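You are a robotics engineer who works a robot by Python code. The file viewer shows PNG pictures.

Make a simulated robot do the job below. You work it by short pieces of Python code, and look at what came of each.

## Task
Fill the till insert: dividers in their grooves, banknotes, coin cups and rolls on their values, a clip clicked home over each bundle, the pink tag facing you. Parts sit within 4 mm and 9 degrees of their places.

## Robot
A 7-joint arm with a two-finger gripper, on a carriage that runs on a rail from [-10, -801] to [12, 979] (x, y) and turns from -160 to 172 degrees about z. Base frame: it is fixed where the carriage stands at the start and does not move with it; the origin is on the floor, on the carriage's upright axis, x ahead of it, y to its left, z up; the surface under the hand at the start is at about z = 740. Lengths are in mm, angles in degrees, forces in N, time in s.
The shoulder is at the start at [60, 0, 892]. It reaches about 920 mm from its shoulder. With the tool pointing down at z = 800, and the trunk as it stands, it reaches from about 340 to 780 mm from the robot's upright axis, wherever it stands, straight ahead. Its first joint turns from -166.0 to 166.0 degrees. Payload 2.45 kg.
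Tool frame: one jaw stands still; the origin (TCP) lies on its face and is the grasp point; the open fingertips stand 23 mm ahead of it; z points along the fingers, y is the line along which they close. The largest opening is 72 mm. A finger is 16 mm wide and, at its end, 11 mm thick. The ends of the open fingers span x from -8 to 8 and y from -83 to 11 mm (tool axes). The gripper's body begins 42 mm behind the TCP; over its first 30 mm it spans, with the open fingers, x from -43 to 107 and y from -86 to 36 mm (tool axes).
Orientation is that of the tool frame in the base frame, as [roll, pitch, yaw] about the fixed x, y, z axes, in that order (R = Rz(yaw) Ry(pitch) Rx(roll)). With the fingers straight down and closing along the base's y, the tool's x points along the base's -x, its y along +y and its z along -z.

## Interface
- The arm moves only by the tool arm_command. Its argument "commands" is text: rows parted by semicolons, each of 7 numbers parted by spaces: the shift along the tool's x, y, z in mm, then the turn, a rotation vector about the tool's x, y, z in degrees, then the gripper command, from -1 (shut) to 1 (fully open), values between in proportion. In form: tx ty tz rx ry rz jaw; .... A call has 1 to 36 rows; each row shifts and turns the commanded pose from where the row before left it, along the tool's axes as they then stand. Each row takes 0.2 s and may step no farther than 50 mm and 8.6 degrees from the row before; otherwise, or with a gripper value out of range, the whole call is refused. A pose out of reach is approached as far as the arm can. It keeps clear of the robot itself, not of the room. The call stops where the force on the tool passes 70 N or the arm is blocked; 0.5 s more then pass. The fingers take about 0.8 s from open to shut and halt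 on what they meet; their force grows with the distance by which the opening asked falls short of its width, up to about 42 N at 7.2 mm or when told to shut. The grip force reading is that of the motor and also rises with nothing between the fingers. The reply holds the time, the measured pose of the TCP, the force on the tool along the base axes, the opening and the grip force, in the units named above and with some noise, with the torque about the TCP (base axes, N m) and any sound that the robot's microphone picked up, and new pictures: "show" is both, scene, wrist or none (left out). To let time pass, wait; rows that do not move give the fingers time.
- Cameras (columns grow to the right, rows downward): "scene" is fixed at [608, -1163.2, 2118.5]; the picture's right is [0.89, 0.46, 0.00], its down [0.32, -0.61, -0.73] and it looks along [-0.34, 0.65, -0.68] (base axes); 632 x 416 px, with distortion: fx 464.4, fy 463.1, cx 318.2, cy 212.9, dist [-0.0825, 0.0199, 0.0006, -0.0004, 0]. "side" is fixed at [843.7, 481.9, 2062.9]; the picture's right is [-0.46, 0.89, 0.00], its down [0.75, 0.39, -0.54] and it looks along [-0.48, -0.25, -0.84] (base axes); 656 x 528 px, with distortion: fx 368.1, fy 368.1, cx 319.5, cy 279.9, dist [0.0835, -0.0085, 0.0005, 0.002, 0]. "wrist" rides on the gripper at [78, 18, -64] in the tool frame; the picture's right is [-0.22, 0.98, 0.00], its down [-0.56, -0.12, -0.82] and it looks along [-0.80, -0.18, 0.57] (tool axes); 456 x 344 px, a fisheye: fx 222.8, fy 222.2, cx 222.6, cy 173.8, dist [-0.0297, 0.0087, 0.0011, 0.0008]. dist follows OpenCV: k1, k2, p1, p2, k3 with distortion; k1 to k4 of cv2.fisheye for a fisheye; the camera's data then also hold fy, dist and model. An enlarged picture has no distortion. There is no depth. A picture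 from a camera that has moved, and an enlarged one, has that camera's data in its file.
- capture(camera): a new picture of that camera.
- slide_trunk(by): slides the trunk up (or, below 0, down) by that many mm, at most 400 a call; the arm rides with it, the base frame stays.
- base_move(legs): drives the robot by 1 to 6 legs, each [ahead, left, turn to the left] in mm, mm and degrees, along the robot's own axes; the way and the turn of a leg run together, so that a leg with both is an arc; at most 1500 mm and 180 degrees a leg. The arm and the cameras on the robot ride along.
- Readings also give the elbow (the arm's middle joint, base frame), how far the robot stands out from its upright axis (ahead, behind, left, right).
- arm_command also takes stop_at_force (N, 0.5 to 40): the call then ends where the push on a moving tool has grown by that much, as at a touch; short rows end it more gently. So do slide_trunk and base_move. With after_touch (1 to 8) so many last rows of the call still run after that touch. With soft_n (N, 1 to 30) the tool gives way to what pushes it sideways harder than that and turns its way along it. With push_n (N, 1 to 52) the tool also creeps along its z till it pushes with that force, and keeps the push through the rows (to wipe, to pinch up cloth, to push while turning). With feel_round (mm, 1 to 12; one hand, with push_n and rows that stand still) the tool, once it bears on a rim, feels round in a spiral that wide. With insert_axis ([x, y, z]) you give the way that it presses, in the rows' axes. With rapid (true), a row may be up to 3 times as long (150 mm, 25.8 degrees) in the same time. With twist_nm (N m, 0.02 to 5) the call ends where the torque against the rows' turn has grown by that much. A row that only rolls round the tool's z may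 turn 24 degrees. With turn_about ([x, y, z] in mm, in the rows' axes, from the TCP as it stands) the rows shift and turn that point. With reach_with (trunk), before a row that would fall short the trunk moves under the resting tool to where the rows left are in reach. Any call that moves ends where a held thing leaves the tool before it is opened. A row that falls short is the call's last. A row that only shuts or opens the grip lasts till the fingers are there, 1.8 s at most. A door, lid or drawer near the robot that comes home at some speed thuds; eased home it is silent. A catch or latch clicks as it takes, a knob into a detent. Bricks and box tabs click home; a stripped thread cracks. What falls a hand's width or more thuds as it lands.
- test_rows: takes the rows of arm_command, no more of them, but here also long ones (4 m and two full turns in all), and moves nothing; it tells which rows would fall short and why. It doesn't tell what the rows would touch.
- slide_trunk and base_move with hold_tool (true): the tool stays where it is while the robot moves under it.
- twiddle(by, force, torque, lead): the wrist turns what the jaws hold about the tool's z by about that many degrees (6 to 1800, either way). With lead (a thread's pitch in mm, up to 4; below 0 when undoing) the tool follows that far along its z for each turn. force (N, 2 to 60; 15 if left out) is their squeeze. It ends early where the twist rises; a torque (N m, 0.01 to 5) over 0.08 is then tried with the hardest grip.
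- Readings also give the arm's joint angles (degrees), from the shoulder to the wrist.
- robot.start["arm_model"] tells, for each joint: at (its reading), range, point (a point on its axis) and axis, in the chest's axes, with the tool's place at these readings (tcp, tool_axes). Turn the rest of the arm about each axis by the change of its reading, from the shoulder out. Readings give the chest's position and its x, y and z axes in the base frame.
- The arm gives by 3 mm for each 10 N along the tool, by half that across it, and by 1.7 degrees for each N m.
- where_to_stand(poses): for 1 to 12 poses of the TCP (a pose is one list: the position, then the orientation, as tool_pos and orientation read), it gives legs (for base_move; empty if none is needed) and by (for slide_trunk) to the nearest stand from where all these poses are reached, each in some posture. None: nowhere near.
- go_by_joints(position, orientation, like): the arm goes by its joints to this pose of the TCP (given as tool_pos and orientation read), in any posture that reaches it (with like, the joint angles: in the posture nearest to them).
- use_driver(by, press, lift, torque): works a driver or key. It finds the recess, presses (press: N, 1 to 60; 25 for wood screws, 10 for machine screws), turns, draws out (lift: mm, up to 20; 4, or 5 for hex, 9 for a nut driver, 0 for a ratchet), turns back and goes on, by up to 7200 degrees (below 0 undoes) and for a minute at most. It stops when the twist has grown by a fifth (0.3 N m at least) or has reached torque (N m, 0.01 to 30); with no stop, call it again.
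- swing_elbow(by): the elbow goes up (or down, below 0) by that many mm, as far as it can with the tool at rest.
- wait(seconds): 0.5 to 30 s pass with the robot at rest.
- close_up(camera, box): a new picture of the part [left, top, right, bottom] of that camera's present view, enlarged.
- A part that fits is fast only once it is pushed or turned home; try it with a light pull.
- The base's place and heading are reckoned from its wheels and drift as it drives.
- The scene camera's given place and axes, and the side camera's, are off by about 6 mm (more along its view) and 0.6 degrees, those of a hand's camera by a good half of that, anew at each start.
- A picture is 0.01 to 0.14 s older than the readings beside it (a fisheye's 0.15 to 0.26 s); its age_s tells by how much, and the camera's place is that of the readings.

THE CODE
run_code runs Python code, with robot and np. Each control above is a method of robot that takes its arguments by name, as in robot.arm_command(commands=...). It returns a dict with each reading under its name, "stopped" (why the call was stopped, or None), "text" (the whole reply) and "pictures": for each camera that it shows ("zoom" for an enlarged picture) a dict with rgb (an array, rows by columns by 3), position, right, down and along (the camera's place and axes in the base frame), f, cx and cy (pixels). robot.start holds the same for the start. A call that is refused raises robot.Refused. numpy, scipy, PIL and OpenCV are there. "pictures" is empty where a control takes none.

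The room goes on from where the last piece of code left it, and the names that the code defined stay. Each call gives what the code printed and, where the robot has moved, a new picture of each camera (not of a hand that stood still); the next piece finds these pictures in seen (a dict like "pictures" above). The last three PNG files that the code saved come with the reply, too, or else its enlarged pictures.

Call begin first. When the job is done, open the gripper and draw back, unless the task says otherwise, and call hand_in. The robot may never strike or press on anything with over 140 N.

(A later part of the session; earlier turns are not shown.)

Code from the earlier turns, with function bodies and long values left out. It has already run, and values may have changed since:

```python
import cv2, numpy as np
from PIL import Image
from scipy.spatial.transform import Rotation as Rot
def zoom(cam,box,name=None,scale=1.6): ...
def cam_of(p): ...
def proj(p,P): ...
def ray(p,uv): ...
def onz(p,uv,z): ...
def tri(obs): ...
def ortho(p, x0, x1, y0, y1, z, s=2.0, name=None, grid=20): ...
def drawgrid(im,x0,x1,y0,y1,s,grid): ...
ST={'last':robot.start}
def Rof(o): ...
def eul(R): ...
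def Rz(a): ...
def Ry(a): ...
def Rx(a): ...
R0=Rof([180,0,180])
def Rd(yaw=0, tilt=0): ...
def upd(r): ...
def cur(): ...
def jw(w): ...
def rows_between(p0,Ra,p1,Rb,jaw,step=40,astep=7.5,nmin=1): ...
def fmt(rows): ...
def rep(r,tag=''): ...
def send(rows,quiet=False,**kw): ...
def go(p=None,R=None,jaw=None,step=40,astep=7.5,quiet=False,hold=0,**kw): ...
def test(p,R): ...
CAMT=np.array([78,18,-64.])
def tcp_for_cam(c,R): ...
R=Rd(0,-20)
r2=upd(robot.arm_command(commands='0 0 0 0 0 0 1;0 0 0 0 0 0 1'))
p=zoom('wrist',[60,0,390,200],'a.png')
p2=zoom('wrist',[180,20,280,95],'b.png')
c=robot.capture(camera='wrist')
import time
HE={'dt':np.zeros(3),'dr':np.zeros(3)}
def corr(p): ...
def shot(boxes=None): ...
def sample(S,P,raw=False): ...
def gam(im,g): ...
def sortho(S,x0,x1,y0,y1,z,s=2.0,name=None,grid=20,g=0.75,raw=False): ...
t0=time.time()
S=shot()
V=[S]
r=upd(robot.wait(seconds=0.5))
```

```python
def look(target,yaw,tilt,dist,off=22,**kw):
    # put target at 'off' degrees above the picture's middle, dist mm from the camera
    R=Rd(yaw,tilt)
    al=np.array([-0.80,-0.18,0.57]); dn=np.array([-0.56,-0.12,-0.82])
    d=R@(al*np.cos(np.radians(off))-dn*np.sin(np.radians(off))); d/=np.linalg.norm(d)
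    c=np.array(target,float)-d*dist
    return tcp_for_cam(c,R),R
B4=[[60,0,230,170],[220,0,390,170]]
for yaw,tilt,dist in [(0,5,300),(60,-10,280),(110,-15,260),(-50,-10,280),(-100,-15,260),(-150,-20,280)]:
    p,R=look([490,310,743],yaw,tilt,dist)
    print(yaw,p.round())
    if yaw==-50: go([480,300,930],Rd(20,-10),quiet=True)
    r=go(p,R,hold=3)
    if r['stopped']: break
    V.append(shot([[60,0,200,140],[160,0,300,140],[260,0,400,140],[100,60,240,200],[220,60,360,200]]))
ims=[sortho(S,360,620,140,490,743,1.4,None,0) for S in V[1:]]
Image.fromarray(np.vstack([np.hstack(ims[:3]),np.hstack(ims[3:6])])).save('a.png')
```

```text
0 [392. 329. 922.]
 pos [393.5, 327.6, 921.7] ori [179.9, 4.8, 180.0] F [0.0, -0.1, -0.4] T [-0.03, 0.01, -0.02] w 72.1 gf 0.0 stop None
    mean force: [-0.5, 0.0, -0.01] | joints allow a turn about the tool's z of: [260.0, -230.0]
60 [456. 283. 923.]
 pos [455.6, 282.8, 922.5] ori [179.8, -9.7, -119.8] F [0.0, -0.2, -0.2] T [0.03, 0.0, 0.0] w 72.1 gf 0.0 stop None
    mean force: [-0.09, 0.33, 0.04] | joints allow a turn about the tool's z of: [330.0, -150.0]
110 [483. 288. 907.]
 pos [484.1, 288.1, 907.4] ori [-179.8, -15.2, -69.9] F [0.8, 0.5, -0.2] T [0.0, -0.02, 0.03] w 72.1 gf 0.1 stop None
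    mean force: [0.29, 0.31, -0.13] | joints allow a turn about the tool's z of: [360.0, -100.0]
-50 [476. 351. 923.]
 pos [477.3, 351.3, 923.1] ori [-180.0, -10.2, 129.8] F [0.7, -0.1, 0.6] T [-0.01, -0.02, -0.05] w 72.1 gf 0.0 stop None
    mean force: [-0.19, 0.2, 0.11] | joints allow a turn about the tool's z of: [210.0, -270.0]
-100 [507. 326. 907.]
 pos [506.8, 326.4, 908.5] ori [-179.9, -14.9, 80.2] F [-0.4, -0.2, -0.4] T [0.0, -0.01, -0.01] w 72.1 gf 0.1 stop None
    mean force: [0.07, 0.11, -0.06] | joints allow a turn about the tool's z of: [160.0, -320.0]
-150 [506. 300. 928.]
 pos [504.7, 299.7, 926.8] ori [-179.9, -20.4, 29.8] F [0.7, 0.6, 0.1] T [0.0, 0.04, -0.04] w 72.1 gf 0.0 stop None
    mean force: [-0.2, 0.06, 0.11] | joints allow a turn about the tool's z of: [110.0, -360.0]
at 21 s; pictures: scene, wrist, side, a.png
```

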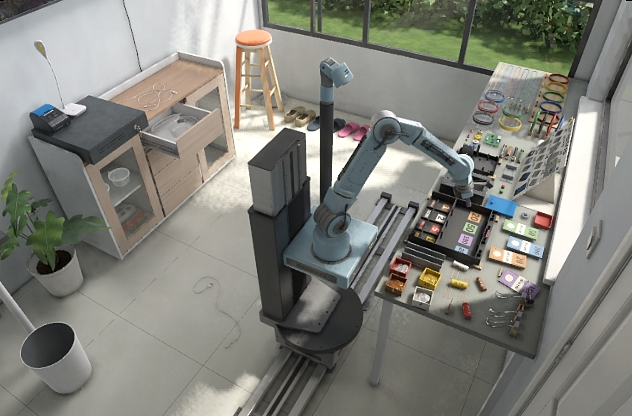

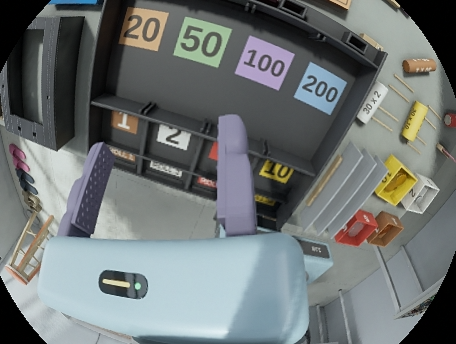

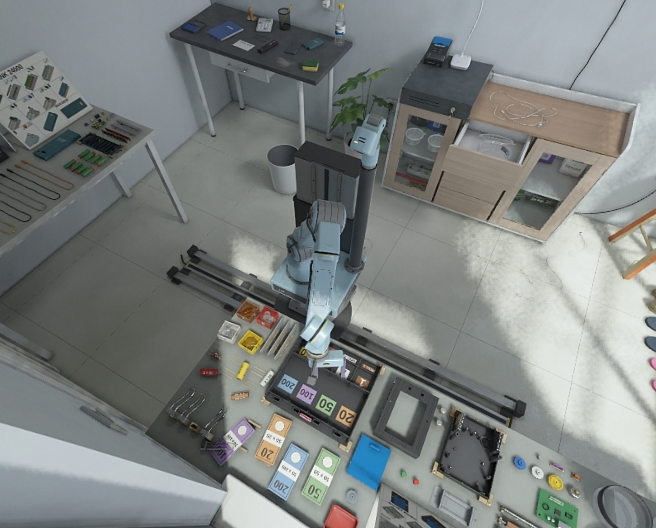

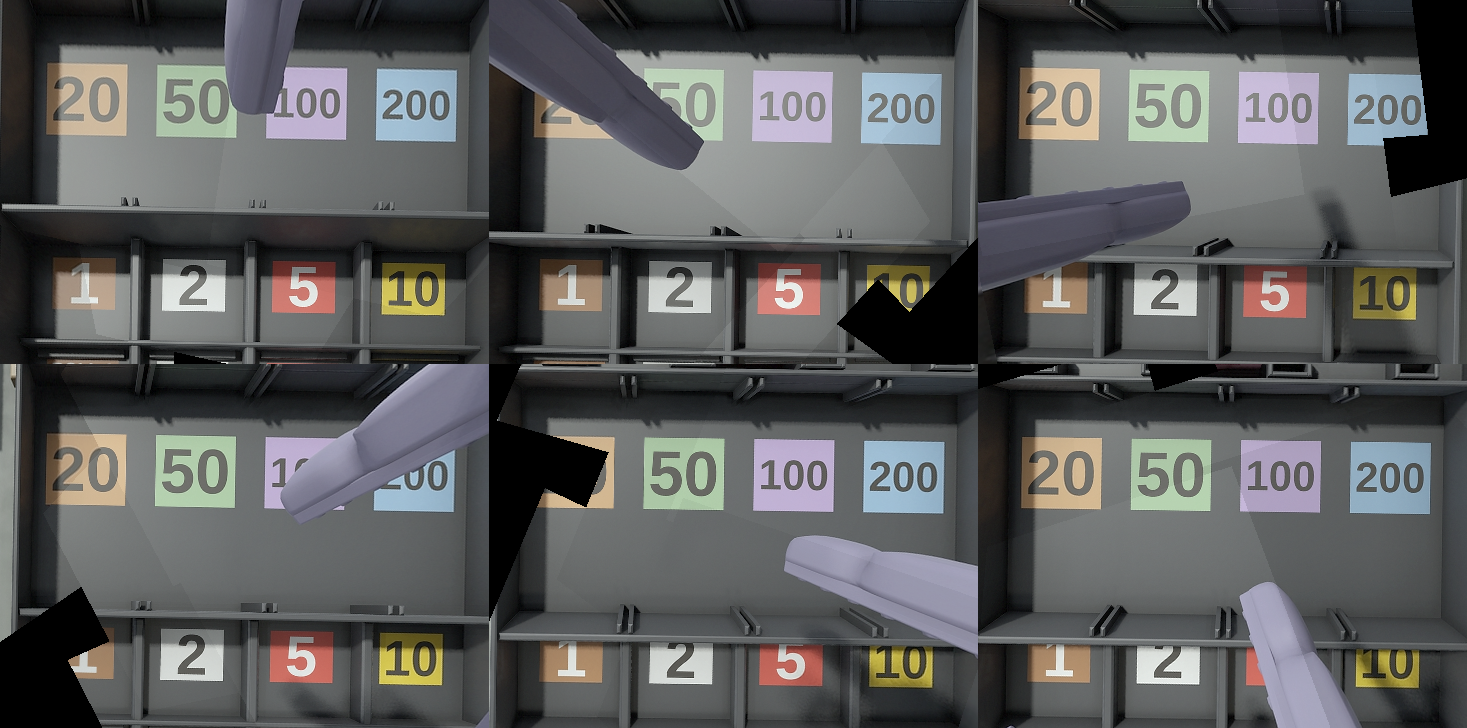

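```python
from scipy.optimize import least_squares
x0,x1,y0,y1,s=360,620,140,490,4
O=[cv2.cvtColor(sortho(S,x0,x1,y0,y1,743,s,None,0,raw=True),cv2.COLOR_RGB2GRAY).astype(np.float32) for S in V]
feats=[]
for yc in (429.5,351.3,273,195):
    xc=545-(429.5-yc)*0.019
    for dx in (-18,18):
        for dy in (-21,21): feats.append((xc+dx,yc+dy))
for yc,xc in ((432,413),(353.6,412),(275.5,411),(197,409.5)):
    feats.append((xc-9,yc-12));feats.append((xc-9,yc+12))
obs=[]
h=13*s;m=6*s
for j,(x,y) in enumerate(feats):
    u=int((y1-y)*s);v=int((x1-x)*s)
    best=None
    for ref in range(len(V)):
        T=O[ref][v-h:v+h+1,u-h:u+h+1]; o=[]
        for i in range(len(V)):
            I=O[i][v-h-m:v+h+m+1,u-h-m:u+h+m+1]
            c=cv2.matchTemplate(I,T,cv2.TM_CCOEFF_NORMED); _,mx,_,(a,b)=cv2.minMaxLoc(c)
            if mx>0.93 and 0<a<2*m and 0<b<2*m:
                da=0.5*(c[b,a-1]-c[b,a+1])/(c[b,a-1]-2*c[b,a]+c[b,a+1]); db=0.5*(c[b-1,a]-c[b+1,a])/(c[b-1,a]-2*c[b,a]+c[b+1,a])
                o.append((j,i,np.array([x1-(v+b+db-m)/s,y1-(u+a+da-m)/s,743])))
        if best is None or len(o)>len(best): best=o
    if len(best)>=3: obs+=best
print(len(obs),np.bincount([o[1] for o in obs]))
def resid(q,free=False):
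    dt,dr,z=q[:3],q[3:6],q[6]; Rr=Rot.from_rotvec(dr,degrees=True).as_matrix(); out={}
    for j,i,P in obs:
        b=V[i]['base']; A=np.array([b['right'],b['down'],b['along']]).T
        d=np.linalg.solve(A,P-b['position']); d=A@Rr@d; c=b['position']+A@dt
        out.setdefault(j,[]).append((c+d*(z-c[2])/d[2])[:2])
    return np.concatenate([(np.array(v)-np.mean(v,0)).ravel() for v in out.values()])
q0=np.array([0,0,0,0,0,0,743.])
print('rms0',resid(q0).std())
sol=least_squares(lambda q:np.r_[resid(q)/0.25,q[:3]/3,q[3:6]/0.4],q0,loss='soft_l1')
print(sol.x.round(2),resid(sol.x).std(), np.sqrt(np.diag(np.linalg.inv(sol.jac.T@sol.jac))).round(2))
rr=resid(sol.x).reshape(-1,2); ii=np.array([o[1] for o in obs])
for i in range(len(V)): print(i,rr[ii==i].mean(0).round(2),rr[ii==i].std(0).round(2))
```

```text
137 [21 22 16 21 18 18 21]
rms0 1.7715669233272644
[ 1.4500e+00 -1.5400e+00  5.8000e+00  1.1000e-01 -2.7000e-01  3.6000e-01
  7.4852e+02] 0.5706232717683015 [0.31 0.38 0.65 0.05 0.09 0.11 0.29]
0 [-0.03 -0.05] [0.06 0.26]
1 [ 0.24 -0.44] [0.24 0.37]
2 [-0.05 -0.91] [0.35 0.36]
3 [0.1  0.14] [0.15 0.33]
4 [0.08 1.51] [0.13 0.18]
5 [0.18 0.18] [0.31 0.19]
6 [-0.51 -0.39] [0.29 0.21]
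at 21 s; pictures: none, as the robot has not moved
```

```python
np.set_printoptions(suppress=True,linewidth=160)
for S in V:
    b=S['base']; A=np.array([b['right'],b['down'],b['along']]).T
    print((S['R'].T@(b['position']-S['tcp'])).round(2), (S['R'].T@A).T.ravel().round(4), b['age_s'], [np.abs(t['position']-b['position']).max().round(2) for t in S['tiles']][:3])
for i in range(4):
    r=upd(robot.wait(seconds=0.5)); b=robot.capture(camera='wrist')['pictures']['wrist']
    print(r['tool_pos'],r['orientation'],b['position'],b['along'],r['joint angles'],r['chest position'])
```

```text
[ 77.65  18.19 -61.71] [-0.2177  0.9761 -0.0026 -0.5608 -0.1273 -0.818  -0.7988 -0.1766  0.5751] 0.201 [np.float64(0.0), np.float64(0.0), np.float64(0.0)]
[ 76.94  18.61 -62.43] [-0.2171  0.9761 -0.0002 -0.5605 -0.125  -0.8187 -0.7992 -0.1776  0.5743] 0.205 [np.float64(0.0), np.float64(0.0), np.float64(0.0)]
[ 77.26  16.95 -60.59] [-0.218   0.9759 -0.0004 -0.5589 -0.1252 -0.8198 -0.8001 -0.1785  0.5727] 0.21 [np.float64(0.0), np.float64(0.0), np.float64(0.0)]
[ 77.33  17.27 -61.33] [-0.2192  0.9756 -0.0002 -0.5611 -0.1262 -0.8181 -0.7983 -0.1793  0.575 ] 0.215 [np.float64(0.0), np.float64(0.0), np.float64(0.0)]
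[ 79.5   19.37 -61.8 ] [-0.2146  0.9766  0.0004 -0.5596 -0.1228 -0.8196 -0.8005 -0.1762  0.5729] 0.193 [np.float64(0.0), np.float64(0.0), np.float64(0.0)]
[ 78.91  17.09 -62.44] [-0.2165  0.9763 -0.     -0.5606 -0.1244 -0.8188 -0.7993 -0.1772  0.5743] 0.198 [np.float64(0.0), np.float64(0.0), np.float64(0.0)]
[ 77.57  16.49 -61.98] [-0.2165  0.9762 -0.0019 -0.5598 -0.1257 -0.819  -0.7999 -0.1763  0.5738] 0.202 [np.float64(0.0), np.float64(0.0), np.float64(0.0)]
[504.7, 299.8, 926.9] [-180.0, -20.4, 29.9] [ 557.3  310.9 1011.9] [-0.5649 -0.1202 -0.8164] [-58.9, 24.9, -32.6, 103.7, 11.1, 41.8, 154.8] [-0.9, -0.1, 892.3]
[504.7, 299.8, 926.9] [-180.0, -20.4, 29.9] [ 557.3  310.9 1012. ] [-0.5649 -0.1202 -0.8164] [-58.9, 24.9, -32.6, 103.7, 11.1, 41.8, 154.8] [-0.9, -0.1, 892.3]
[504.7, 299.8, 926.9] [-180.0, -20.4, 29.9] [ 557.3  310.9 1012. ] [-0.5649 -0.1202 -0.8164] [-58.9, 24.9, -32.6, 103.7, 11.1, 41.8, 154.8] [-0.9, -0.1, 892.3]
[504.7, 299.8, 926.9] [-180.0, -20.4, 29.9] [ 557.3  310.9 1012. ] [-0.5649 -0.1202 -0.8164] [-58.9, 24.9, -32.6, 103.7, 11.1, 41.8, 154.8] [-0.9, -0.1, 892.3]
at 23 s; pictures: scene, wrist, side
```

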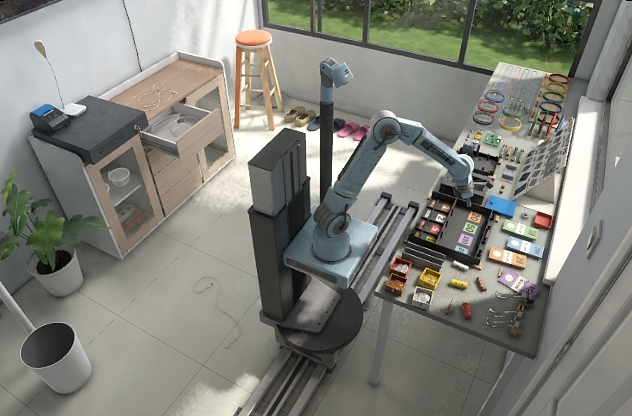

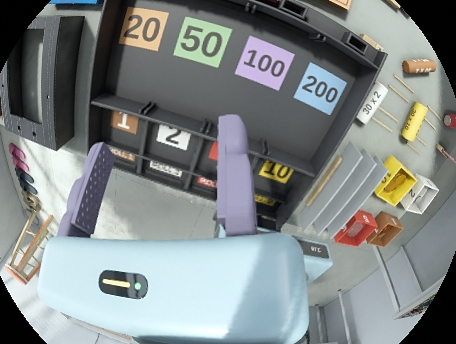

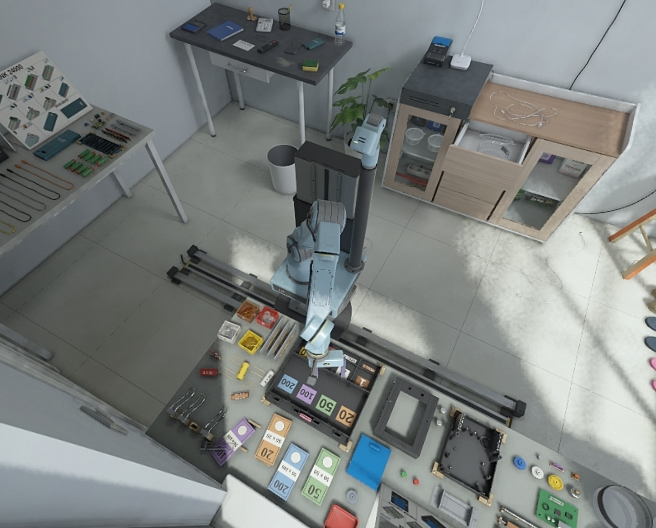

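```python
Cm=np.mean([S['R'].T@(S['base']['position']-S['tcp']) for S in V],0)
Am=Rot.from_matrix(np.mean([S['R'].T@np.array([S['base'][k] for k in('right','down','along')]).T for S in V],0)).as_matrix()
def resid2(q,al,be):
    dt,dr,z=q[:3],q[3:6],q[6]; Rr=Rot.from_rotvec(dr,degrees=True).as_matrix(); out={}
    for j,i,P in obs:
        S=V[i]; b=S['base']; A=np.array([b['right'],b['down'],b['along']]).T
        d=np.linalg.solve(A,P-b['position']); A2=(1-be)*A+be*S['R']@Am; c2=(1-al)*b['position']+al*(S['tcp']+S['R']@Cm)
        d=A2@Rr@d; c=c2+A2@dt
        out.setdefault(j,[]).append((c+d*(z-c[2])/d[2])[:2])
    return np.concatenate([(np.array(v)-np.mean(v,0)).ravel() for v in out.values()])
for al,be in [(0,0),(1,1),(1,0),(0,1),(.5,.5)]:
    sol=least_squares(lambda q:np.r_[resid2(q,al,be)/0.25,q[:3]/3,q[3:6]/0.4],q0,loss='soft_l1')
    print(al,be,sol.x.round(2),resid2(sol.x,al,be).std().round(3))
```

```text
0 0 [  1.45  -1.54   5.8    0.11  -0.27   0.36 748.52] 0.571
1 1 [  0.13  -0.35   1.75   0.01   0.1    0.03 747.84] 0.521
1 0 [  1.42  -3.05   9.     0.18  -0.34   0.5  746.1 ] 0.417
0 1 [  0.22   1.05  -0.06   0.08   0.12  -0.01 749.93] 0.678
0.5 0.5 [  0.47  -1.04   4.28   0.1   -0.04   0.25 747.89] 0.413
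at 23 s; pictures: none, as the robot has not moved
```

```python
sol=least_squares(lambda q:np.r_[resid2(q,.5,.5)/0.4,q[:3]/2,q[3:6]/0.3],q0,loss='soft_l1'); print(sol.x.round(2),resid2(sol.x,.5,.5).std())
HE={'dt':sol.x[:3],'dr':sol.x[3:6]}
def corr(p):
    q=dict(p)
    if p.get('cam')=='wrist':
        A=np.array([p['right'],p['down'],p['along']]).T; c=p['position']; al=p.get('al',0.5)
        if 'tcp' in p:
            A=Rot.from_matrix((1-al)*A+al*p['R']@Am).as_matrix(); c=(1-al)*c+al*(p['tcp']+p['R']@Cm)
        q['position']=c+A@HE['dt']+p.get('shift',0)
        A=A@Rot.from_rotvec(HE['dr'],degrees=True).as_matrix()
        q['right'],q['down'],q['along']=A.T
        q['cam']='done'
    return q
def tagp(t):
    t['cam']='wrist'; t['tcp'],t['R']=cur(); return t
for S in V:
    for t in S['tiles']+[S['base']]: t['tcp']=S['tcp']; t['R']=S['R']
def shot(boxes=None):
    if boxes is None:
        boxes=[[60,0,200,140],[160,0,300,140],[260,0,400,140],[100,70,240,210],[220,70,360,210]]
    c=tagp(robot.capture(camera='wrist')['pictures']['wrist'])
    T=[tagp(robot.close_up(camera='wrist',box=b)['pictures']['zoom']) for b in boxes]
    p,R=cur()
    return {'base':c,'tiles':T,'tcp':p,'R':R}
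def toolcam(t):
    # same picture, with the camera given in tool axes
    q={k:v for k,v in t.items() if k not in('tcp','R')}; A=Am@Rot.from_rotvec(HE['dr'],degrees=True).as_matrix()
    q['position']=Cm+Am@HE['dt']; q['right'],q['down'],q['along']=A.T; q['cam']='done'; return q
def wz(box): return tagp(robot.close_up(camera='wrist',box=[int(v) for v in box])['pictures']['zoom'])
def show(t,name,lines=(),k=2,g=0.8,cam=None,ticks=True):
    im=cv2.resize(gam(t['rgb'],g),None,fx=k,fy=k,interpolation=cv2.INTER_CUBIC)
    c=cam if cam is not None else corr(t)
    for L in lines:
        L=np.array(L,float); 
        uv=(proj(c,L)+0.5)*k-0.5
        if len(L)==1: cv2.drawMarker(im,tuple(int(round(v)) for v in uv[0]),(0,255,0),cv2.MARKER_CROSS,9,1)
        else: cv2.polylines(im,[np.round(uv*16).astype(np.int32)],False,(0,255,0),1,cv2.LINE_AA,4)
    if name: Image.fromarray(im).save(name)
    return im
def boxl(x0,x1,y0,y1,z0,z1):
    c=[(x0,y0),(x1,y0),(x1,y1),(x0,y1),(x0,y0)]
    return [[(x,y,z0) for x,y in c],[(x,y,z1) for x,y in c]]+[[(x,y,z0),(x,y,z1)] for x,y in c[:4]]
t=wz([190,100,280,190]); show(t,'a.png',boxl(-8,8,0,11,0,23),cam=toolcam(t))
t=wz([50,130,150,230]); show(t,'b.png',boxl(-8,8,-83,-72,0,23),cam=toolcam(t))
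```

```text
[  0.43  -0.96   4.07   0.1    0.     0.19 747.96] 0.4119530006732261
at 23 s; pictures: a.png, b.png
```

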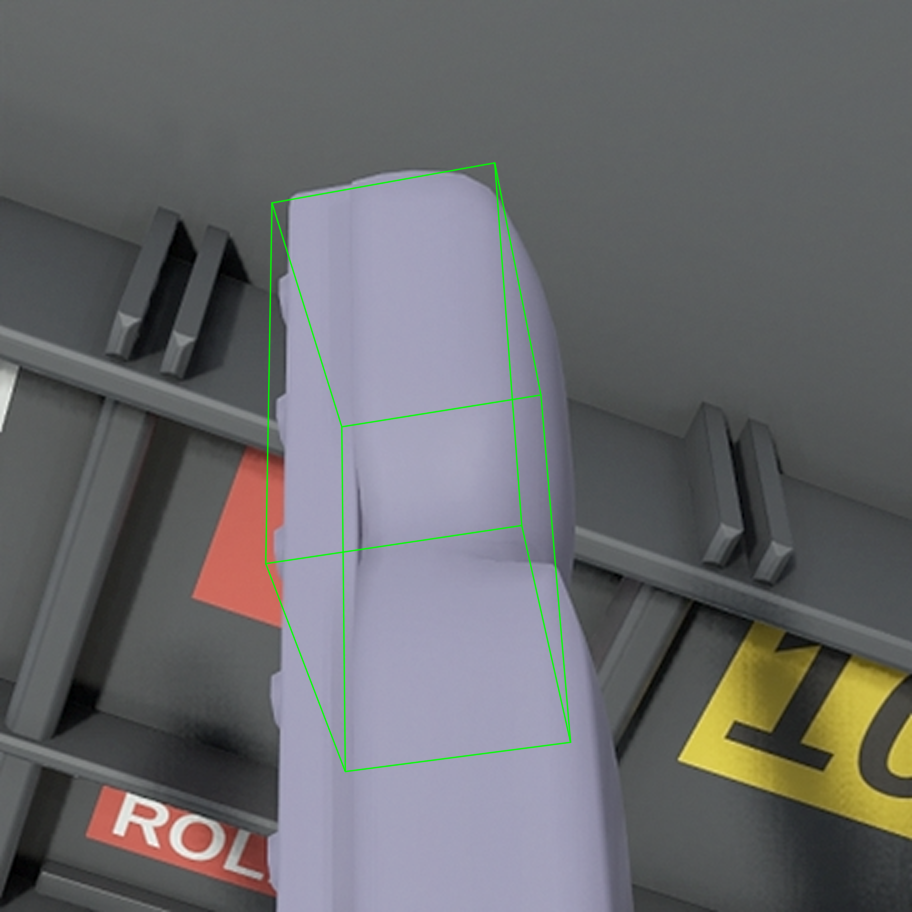

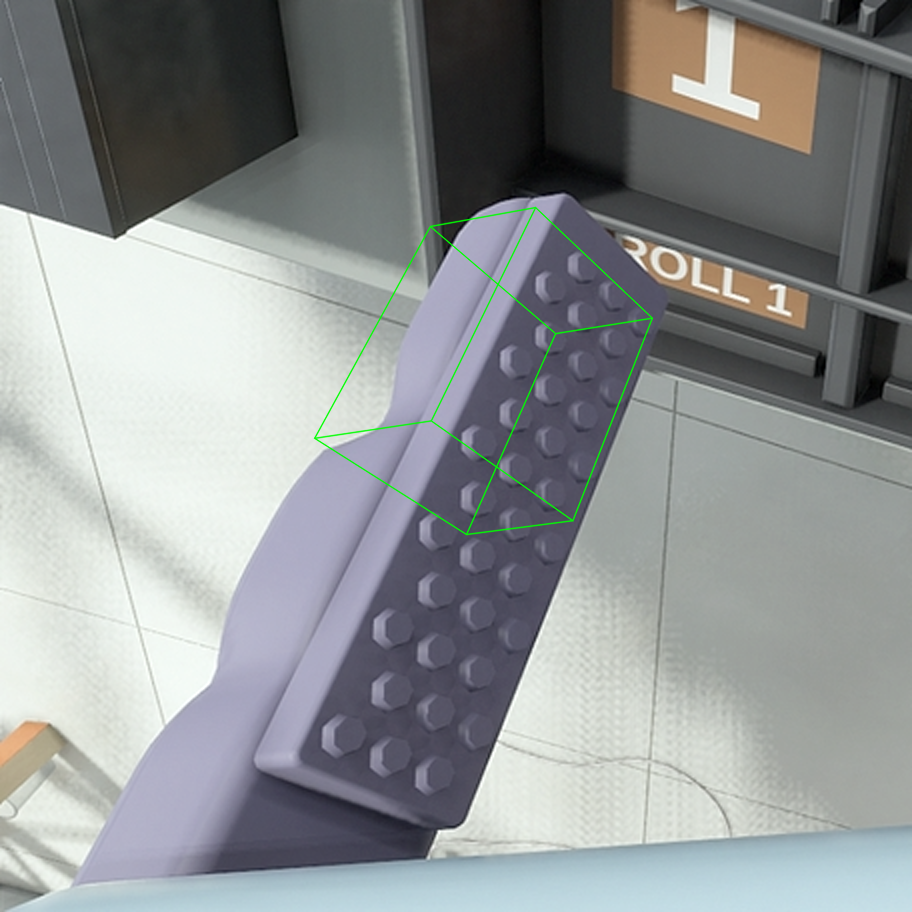

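```python
ta=wz([190,100,280,190]); tb=wz([50,130,150,230])
FO=[(ta,(290,196),(7.8,0.6,22.8)),(tb,(566,194),(7.8,-72.7,22.8)),(tb,(669,297),(-7.8,-72.7,22.8))]
def fres(q):
    global HE
    old=HE; HE={'dt':q[:3],'dr':q[3:6]}; o=[]
    for t,uv,P in FO:
        c=toolcam(t); d=ray(c,(np.array(uv)+.5)/2-.5); v=np.array(P)-c['position']; o+=list(v-d*(v@d))
    HE=old; return np.array(o)
for al,be in [(1,1),(.5,.5),(0,0)]:
    sol=least_squares(lambda q:np.r_[resid2(q,al,be)/1.5,fres(q)/0.3,q[:3]/2,q[3:6]/0.3],q0); print(al,sol.x.round(2),resid2(sol.x,al,be).std().round(2),fres(sol.x).round(2))
    if al==.5: keep=sol.x
HE={'dt':keep[:3],'dr':keep[3:6]}
show(ta,'a.png',boxl(-8,8,0,11,0,23),cam=toolcam(ta),k=1.5);show(tb,'b.png',boxl(-8,8,-83,-72,0,23),cam=toolcam(tb),k=1.5)
print(toolcam(ta)['position'])
```

```text
1 [ -0.02   0.87  -1.07   0.01   0.2   -0.1  748.34] 0.53 [ 0.1   0.05  0.09  0.11 -0.14 -0.05 -0.19  0.05 -0.14]
0.5 [  0.02   0.79  -1.07  -0.05   0.18  -0.06 749.12] 0.45 [ 0.13  0.03  0.12  0.12 -0.15 -0.06 -0.17  0.04 -0.13]
0 [  0.07   0.71  -1.06  -0.1    0.16  -0.03 749.89] 0.6 [ 0.17  0.01  0.14  0.13 -0.16 -0.06 -0.16  0.04 -0.12]
[ 78.28732347  17.82284083 -63.00871163]
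at 23 s; pictures: a.png, b.png
```

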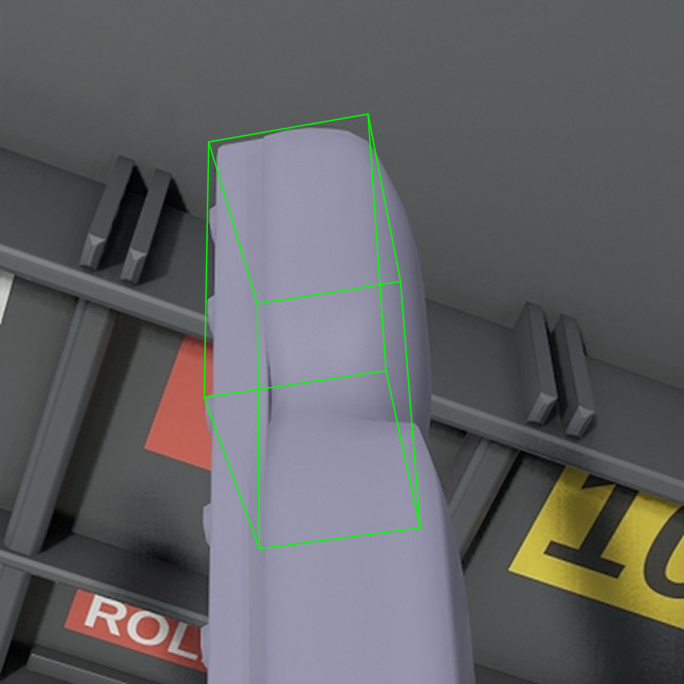

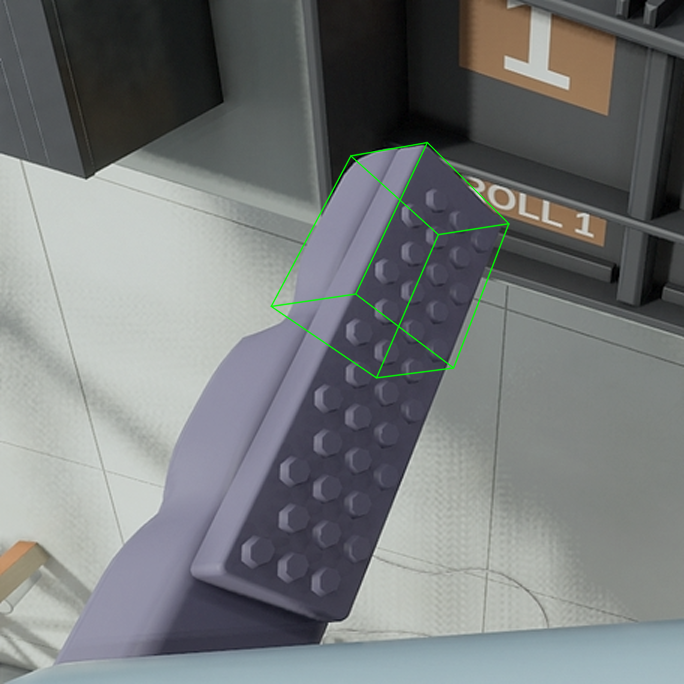

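```python
class Fr:
    def __init__(s,x,y,a,z=0): s.o=np.array([x,y,z],float); s.a=a
    def w(s,P): return np.asarray(P,float)@Rz(s.a).T+s.o
    def l(s,P): return (np.asarray(P,float)-s.o)@Rz(s.a)
W0=Fr(0,0,0)
def sortho(S,x0,x1,y0,y1,z,s=2.0,name=None,grid=20,g=0.75,raw=False,F=W0):
    W=int((y1-y0)*s); H=int((x1-x0)*s)
    X,Y=np.meshgrid(x1-np.arange(H)/s,y1-np.arange(W)/s,indexing='ij'); P=F.w(np.stack([X,Y,np.full_like(X,z)],-1))
    im=gam(sample(S,P,raw),g)
    if grid: im=drawgrid(im,x0,x1,y0,y1,s,grid)
    if name: Image.fromarray(im).save(name)
    return im
def labels(S,F,z=749,s=4):
    out=[]
    for v in (117,39,-39,-117):
        im=sortho(S,-33,33,v-37,v+37,z,s,None,0,g=1,F=F).astype(float)
        gm=cv2.GaussianBlur(im.max(2),(0,0),1.0); 
        H,W=gm.shape
        bg=np.median(np.r_[gm[:,:12].ravel(),gm[:,-12:].ravel()])
        gx=np.gradient(gm,axis=1); gy=np.gradient(gm,axis=0)
        def pk(a,lo,hi):
            i=lo+np.argmax(a[lo:hi]); return i+0.5*(a[i-1]-a[i+1])/(a[i-1]-2*a[i]+a[i+1])
        px=np.median(gx[H//5:-H//5],0); py=np.median(gy[:,W//5:-W//5],1)
        l=pk(px,3*s,14*s); r=pk(-px,W-14*s,W-3*s); t=pk(py,2*s,13*s); b=pk(-py,H-13*s,H-2*s)
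        out.append((33-(t+b)/2/s,v+37-(l+r)/2/s,(b-t)/s,(r-l)/s))
    return np.array(out)
TF=Fr(541,311,-1.1)
for S in V: print(labels(S,TF).round(1).tolist())
```

```text
[[-0.2, 117.1, 50.0, 56.0], [0.1, 40.2, 50.0, 55.9], [-1.8, -36.7, 45.5, 55.9], [0.8, -113.4, 49.9, 55.8]]
[[0.2, 116.1, 50.0, 56.0], [0.5, 39.4, 50.0, 55.6], [0.9, -37.5, 50.0, 56.0], [1.2, -114.2, 49.9, 55.8]]
[[1.3, 116.8, 52.3, 54.1], [0.6, 42.0, 49.2, 61.6], [0.6, -37.4, 49.7, 55.7], [0.8, -113.9, 49.7, 55.7]]
code13:23: RuntimeWarning: invalid value encountered in scalar divide
  i=lo+np.argmax(a[lo:hi]); return i+0.5*(a[i-1]-a[i+1])/(a[i-1]-2*a[i]+a[i+1])
[[0.2, 117.7, 50.0, 56.0], [0.6, 40.8, 49.9, 56.0], [0.9, -36.1, 49.9, 55.9], [nan, -112.5, nan, 55.2]]
[[0.2, 117.1, 49.7, 55.8], [0.4, 40.4, 49.9, 55.9], [0.3, -40.6, 50.4, 64.4], [0.9, -113.3, 50.4, 55.5]]
[[0.2, nan, 49.9, nan], [0.8, 40.0, 50.0, 56.0], [1.3, -36.9, 50.0, 56.0], [1.8, -113.9, 50.1, 56.1]]
[[-0.4, 116.5, 49.9, 55.9], [0.1, 39.8, 50.0, 56.0], [0.7, -37.1, 50.0, 56.1], [1.3, -114.2, 50.1, 56.2]]
at 23 s; pictures: none, as the robot has not moved
```

```python
TF=Fr(541.6,312.5,-0.84)
for S in V: print(TF.l(corr(S['base'])['position']).round(0))
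ims=[sortho(V[i],-115,-80,-170,170,790,4,None,10,F=TF,g=0.6) for i in (0,1,2,3,4,5,6)]
Image.fromarray(np.vstack(ims)).save('a.png')
ims=[sortho(V[i],40,95,-170,170,790,4,None,10,F=TF,g=0.6) for i in (0,2,3,5,6)]
Image.fromarray(np.vstack(ims)).save('b.png')
```

```text
[ -93.   -4. 1000.]
[-231.   30.  978.]
[-133.  -81.  997.]
[-53. -87. 988.]
[-94. 101. 999.]
[ -8.  70. 990.]
[  16.   -2. 1013.]
at 23 s; pictures: a.png, b.png
```

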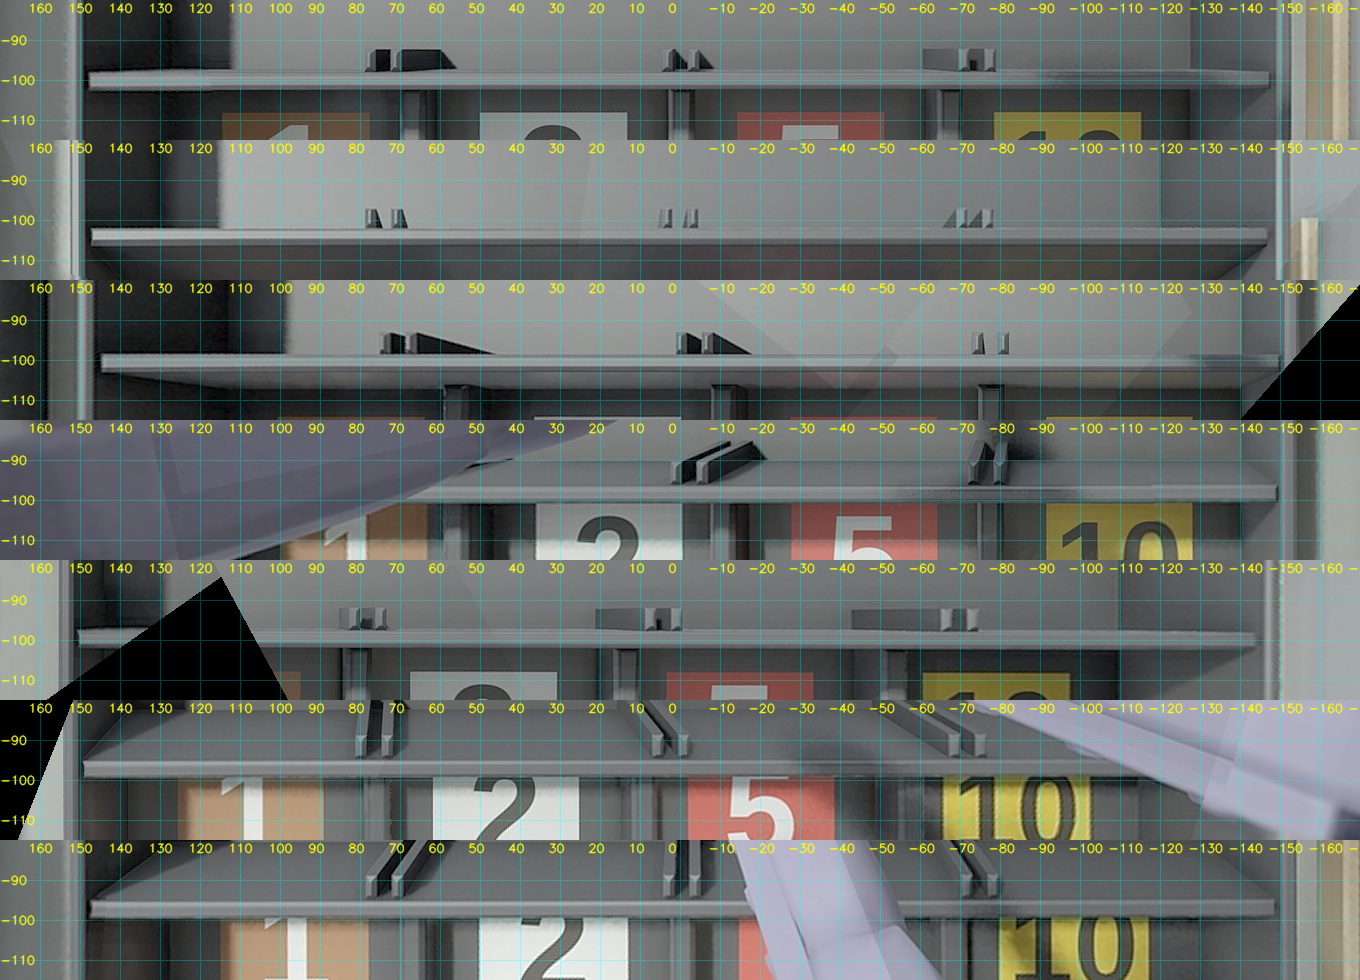

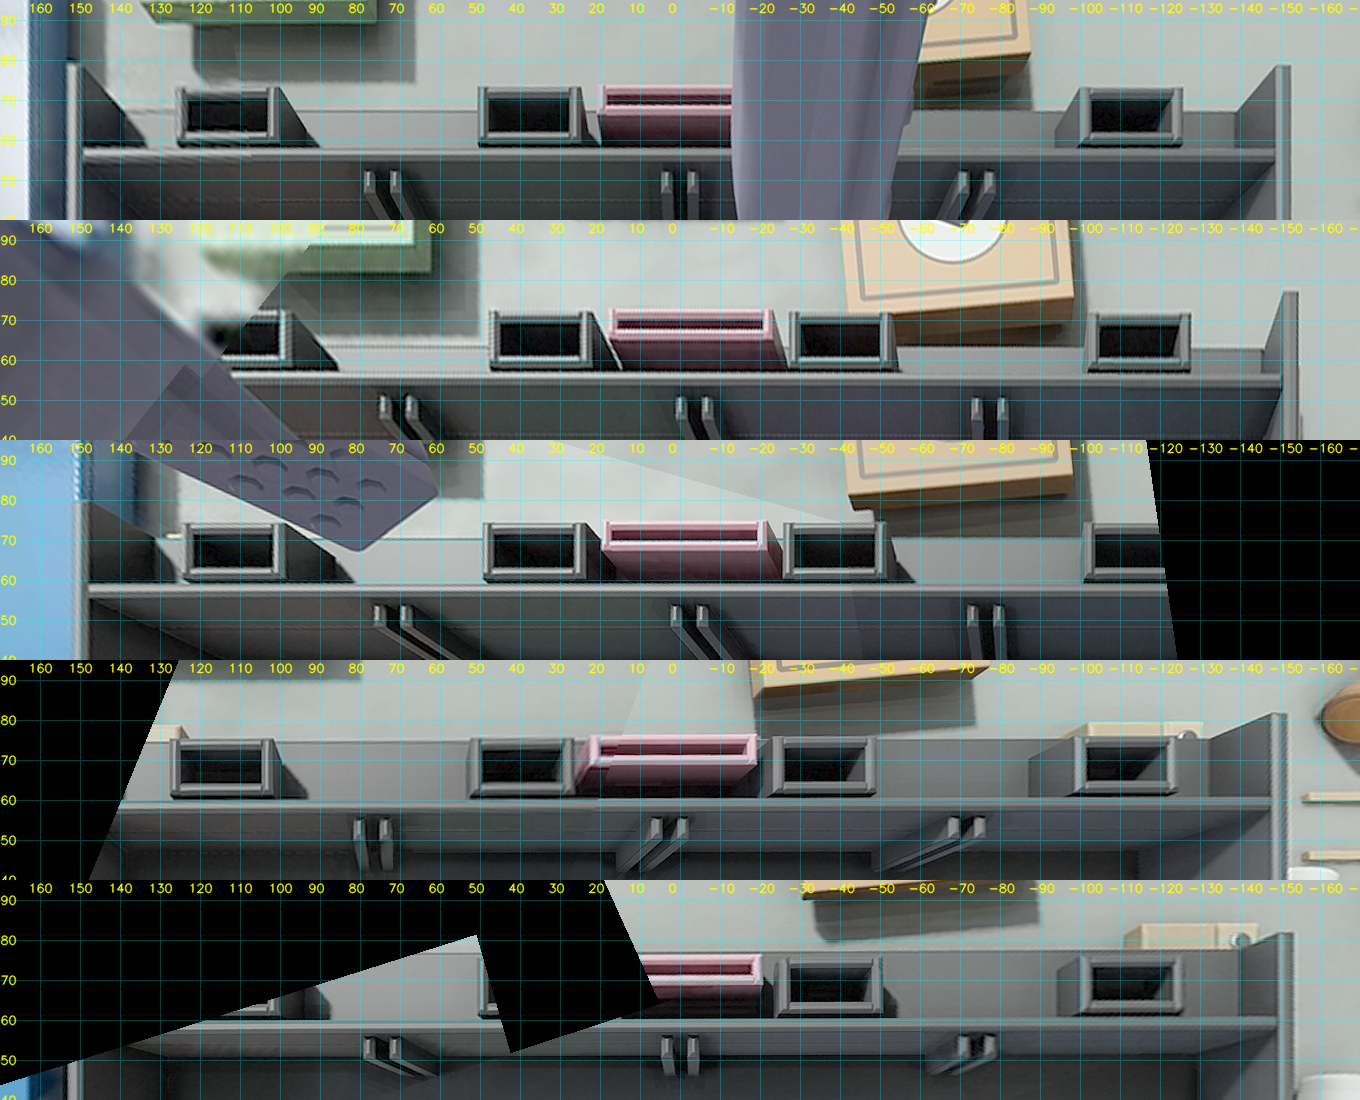

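```python
ims=[sortho(V[i],-115,-85,-170,170,782,4,None,10,F=TF,g=0.6) for i in (0,1,3,5,6)]+[sortho(V[i],48,88,-170,170,782,4,None,10,F=TF,g=0.6) for i in (0,2,5)]
Image.fromarray(np.vstack(ims)).save('a.png')
go([480,300,930],Rd(-70,-10),quiet=True)
p,R=look([370,310,749],0,-35,220,25); print(p); test(p,R)
r=go(p,R,hold=3); V.append(shot())
sortho(V[-1],-235,-90,-170,170,749,4,'b.png',10,F=TF,g=0.6); print(TF.l(corr(V[-1]['base'])['position']))
```

```text
[418.12967986 316.78018593 869.42956581]
every row is in reach
 pos [418.9, 316.6, 871.7] ori [-179.8, -35.4, -180.0] F [0.8, 0.2, 0.3] T [0.01, -0.01, 0.01] w 72.1 gf 0.1 stop None
    mean force: [-0.2, 0.05, 0.11] | joints allow a turn about the tool's z of: [260.0, -210.0]
[-150.28526423   19.87895473  968.80916235]
at 28 s; pictures: scene, wrist, side, a.png, b.png
```

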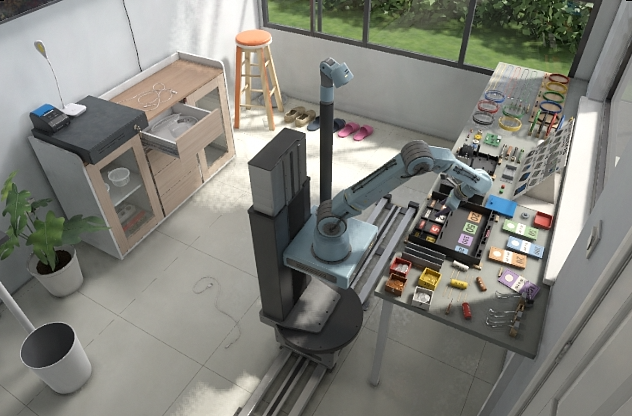

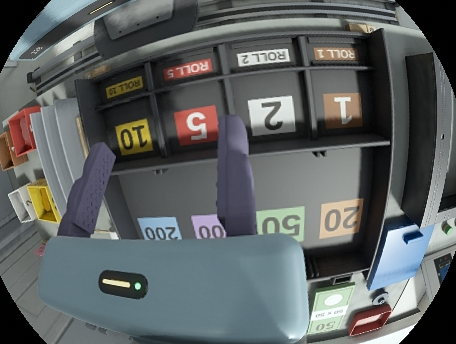

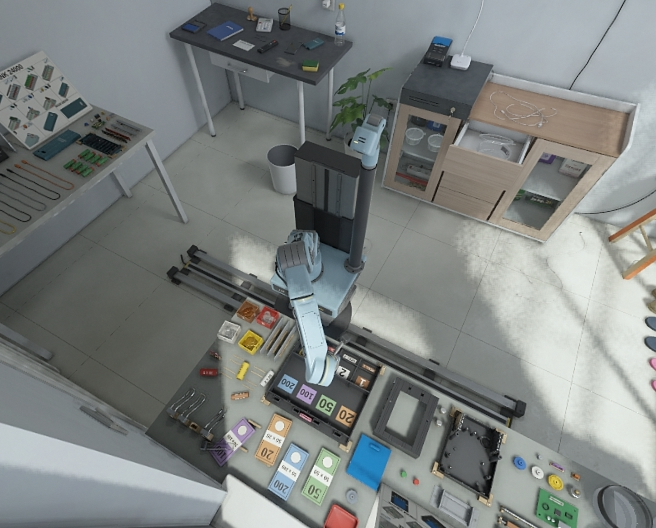

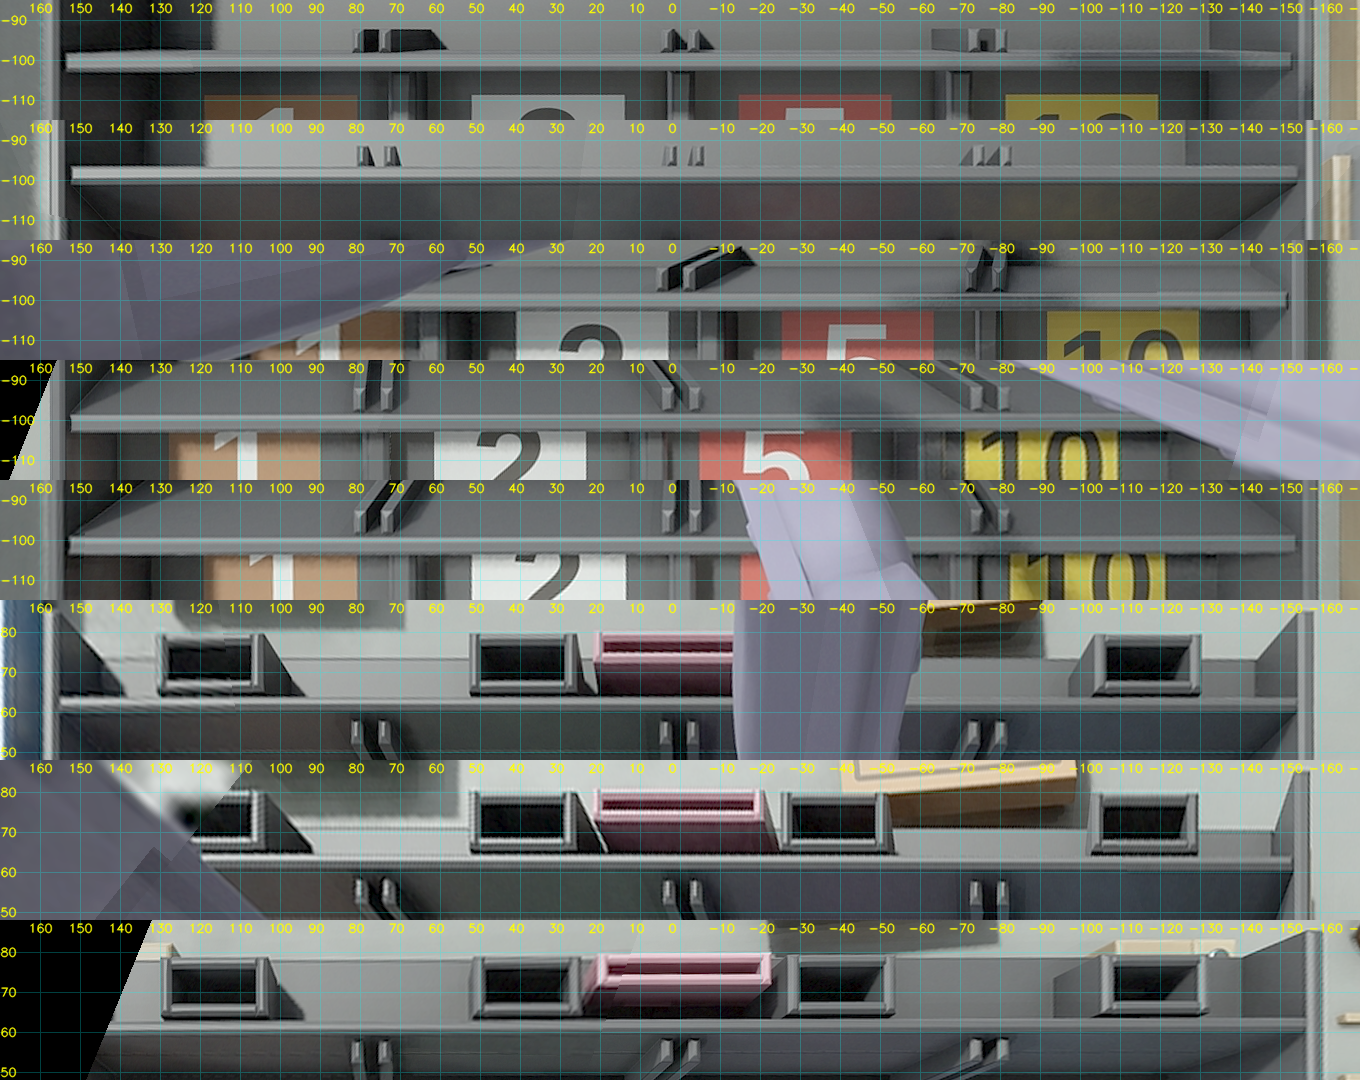

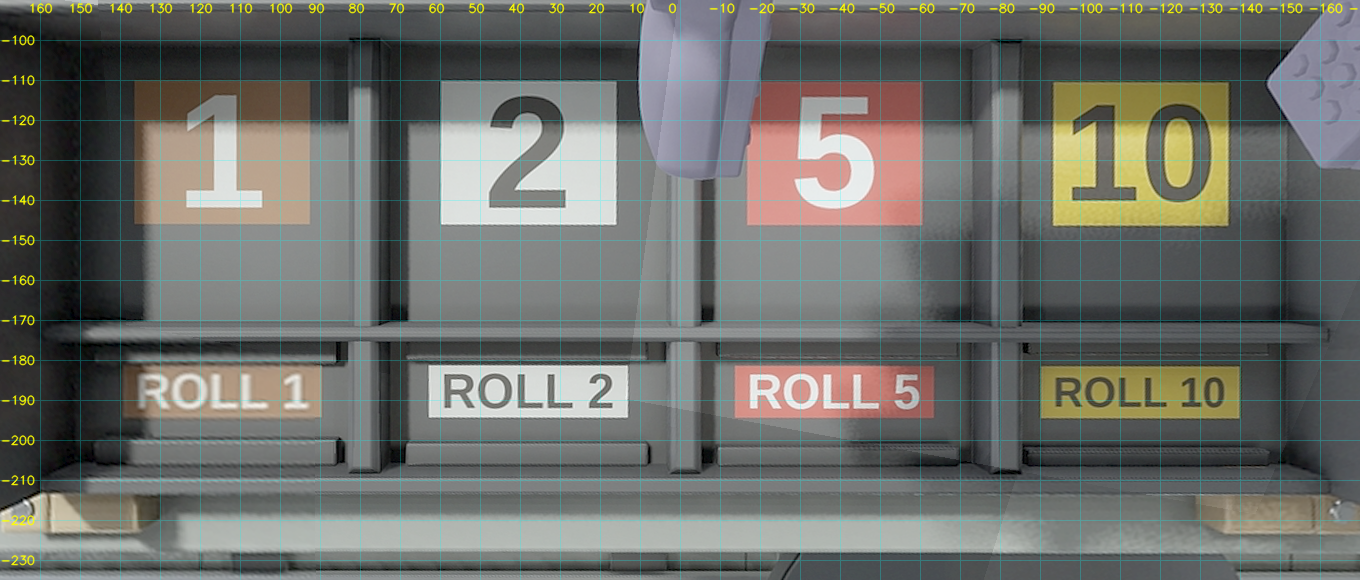

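```python
TF=Fr(541.6,312.1,-0.84)
go([450,250,930],Rd(0,-25),quiet=True)
D=[]
for yaw,tilt,dist,tg in [(0,-30,230,[420,60,770]),(70,-10,230,[410,40,770]),(-70,-10,230,[410,40,770])]:
    p,R=look(tg,yaw,tilt,dist,25); print(p.round())
    if yaw==-70: go([430,40,920],Rd(0,-10),quiet=True)
    r=go(p,R,hold=3); D.append(shot()); print(corr(D[-1]['base'])['position'])
for i,n in enumerate('abc'): sortho(D[i],300,530,-140,160,790,4,n+'.png',10,g=0.8)
```

```text
[458.  68. 904.]
 pos [455.2, 68.1, 902.4] ori [-179.8, -30.2, 180.0] F [-0.5, -0.1, 0.0] T [0.03, -0.02, 0.0] w 72.1 gf 0.0 stop None
    mean force: [0.05, 0.04, 0.27] | joints allow a turn about the tool's z of: [300.0, -190.0]
[420.08974767  85.92926105 996.68637939]
[399.  33. 909.]
 pos [399.2, 30.2, 911.1] ori [-179.9, -10.2, -109.9] F [-0.2, -0.8, 0.1] T [0.0, 0.01, 0.02] w 72.1 gf 0.0 stop None
    mean force: [0.02, -0.07, -0.18] | joints allow a turn about the tool's z of: [240.0, -110.0]
[360.56945222 -24.89568118 986.77640911]
[414.  53. 909.]
 pos [416.3, 52.5, 907.5] ori [-179.9, -10.0, 110.3] F [-0.4, -1.3, 0.0] T [-0.01, 0.0, 0.0] w 72.1 gf 0.0 stop None
    mean force: [0.44, -0.22, -0.15] | joints allow a turn about the tool's z of: [130.0, -280.0]
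[409.25439544 121.4438476  983.81089009]
at 39 s; pictures: scene, wrist, side, a.png, b.png, c.png
```

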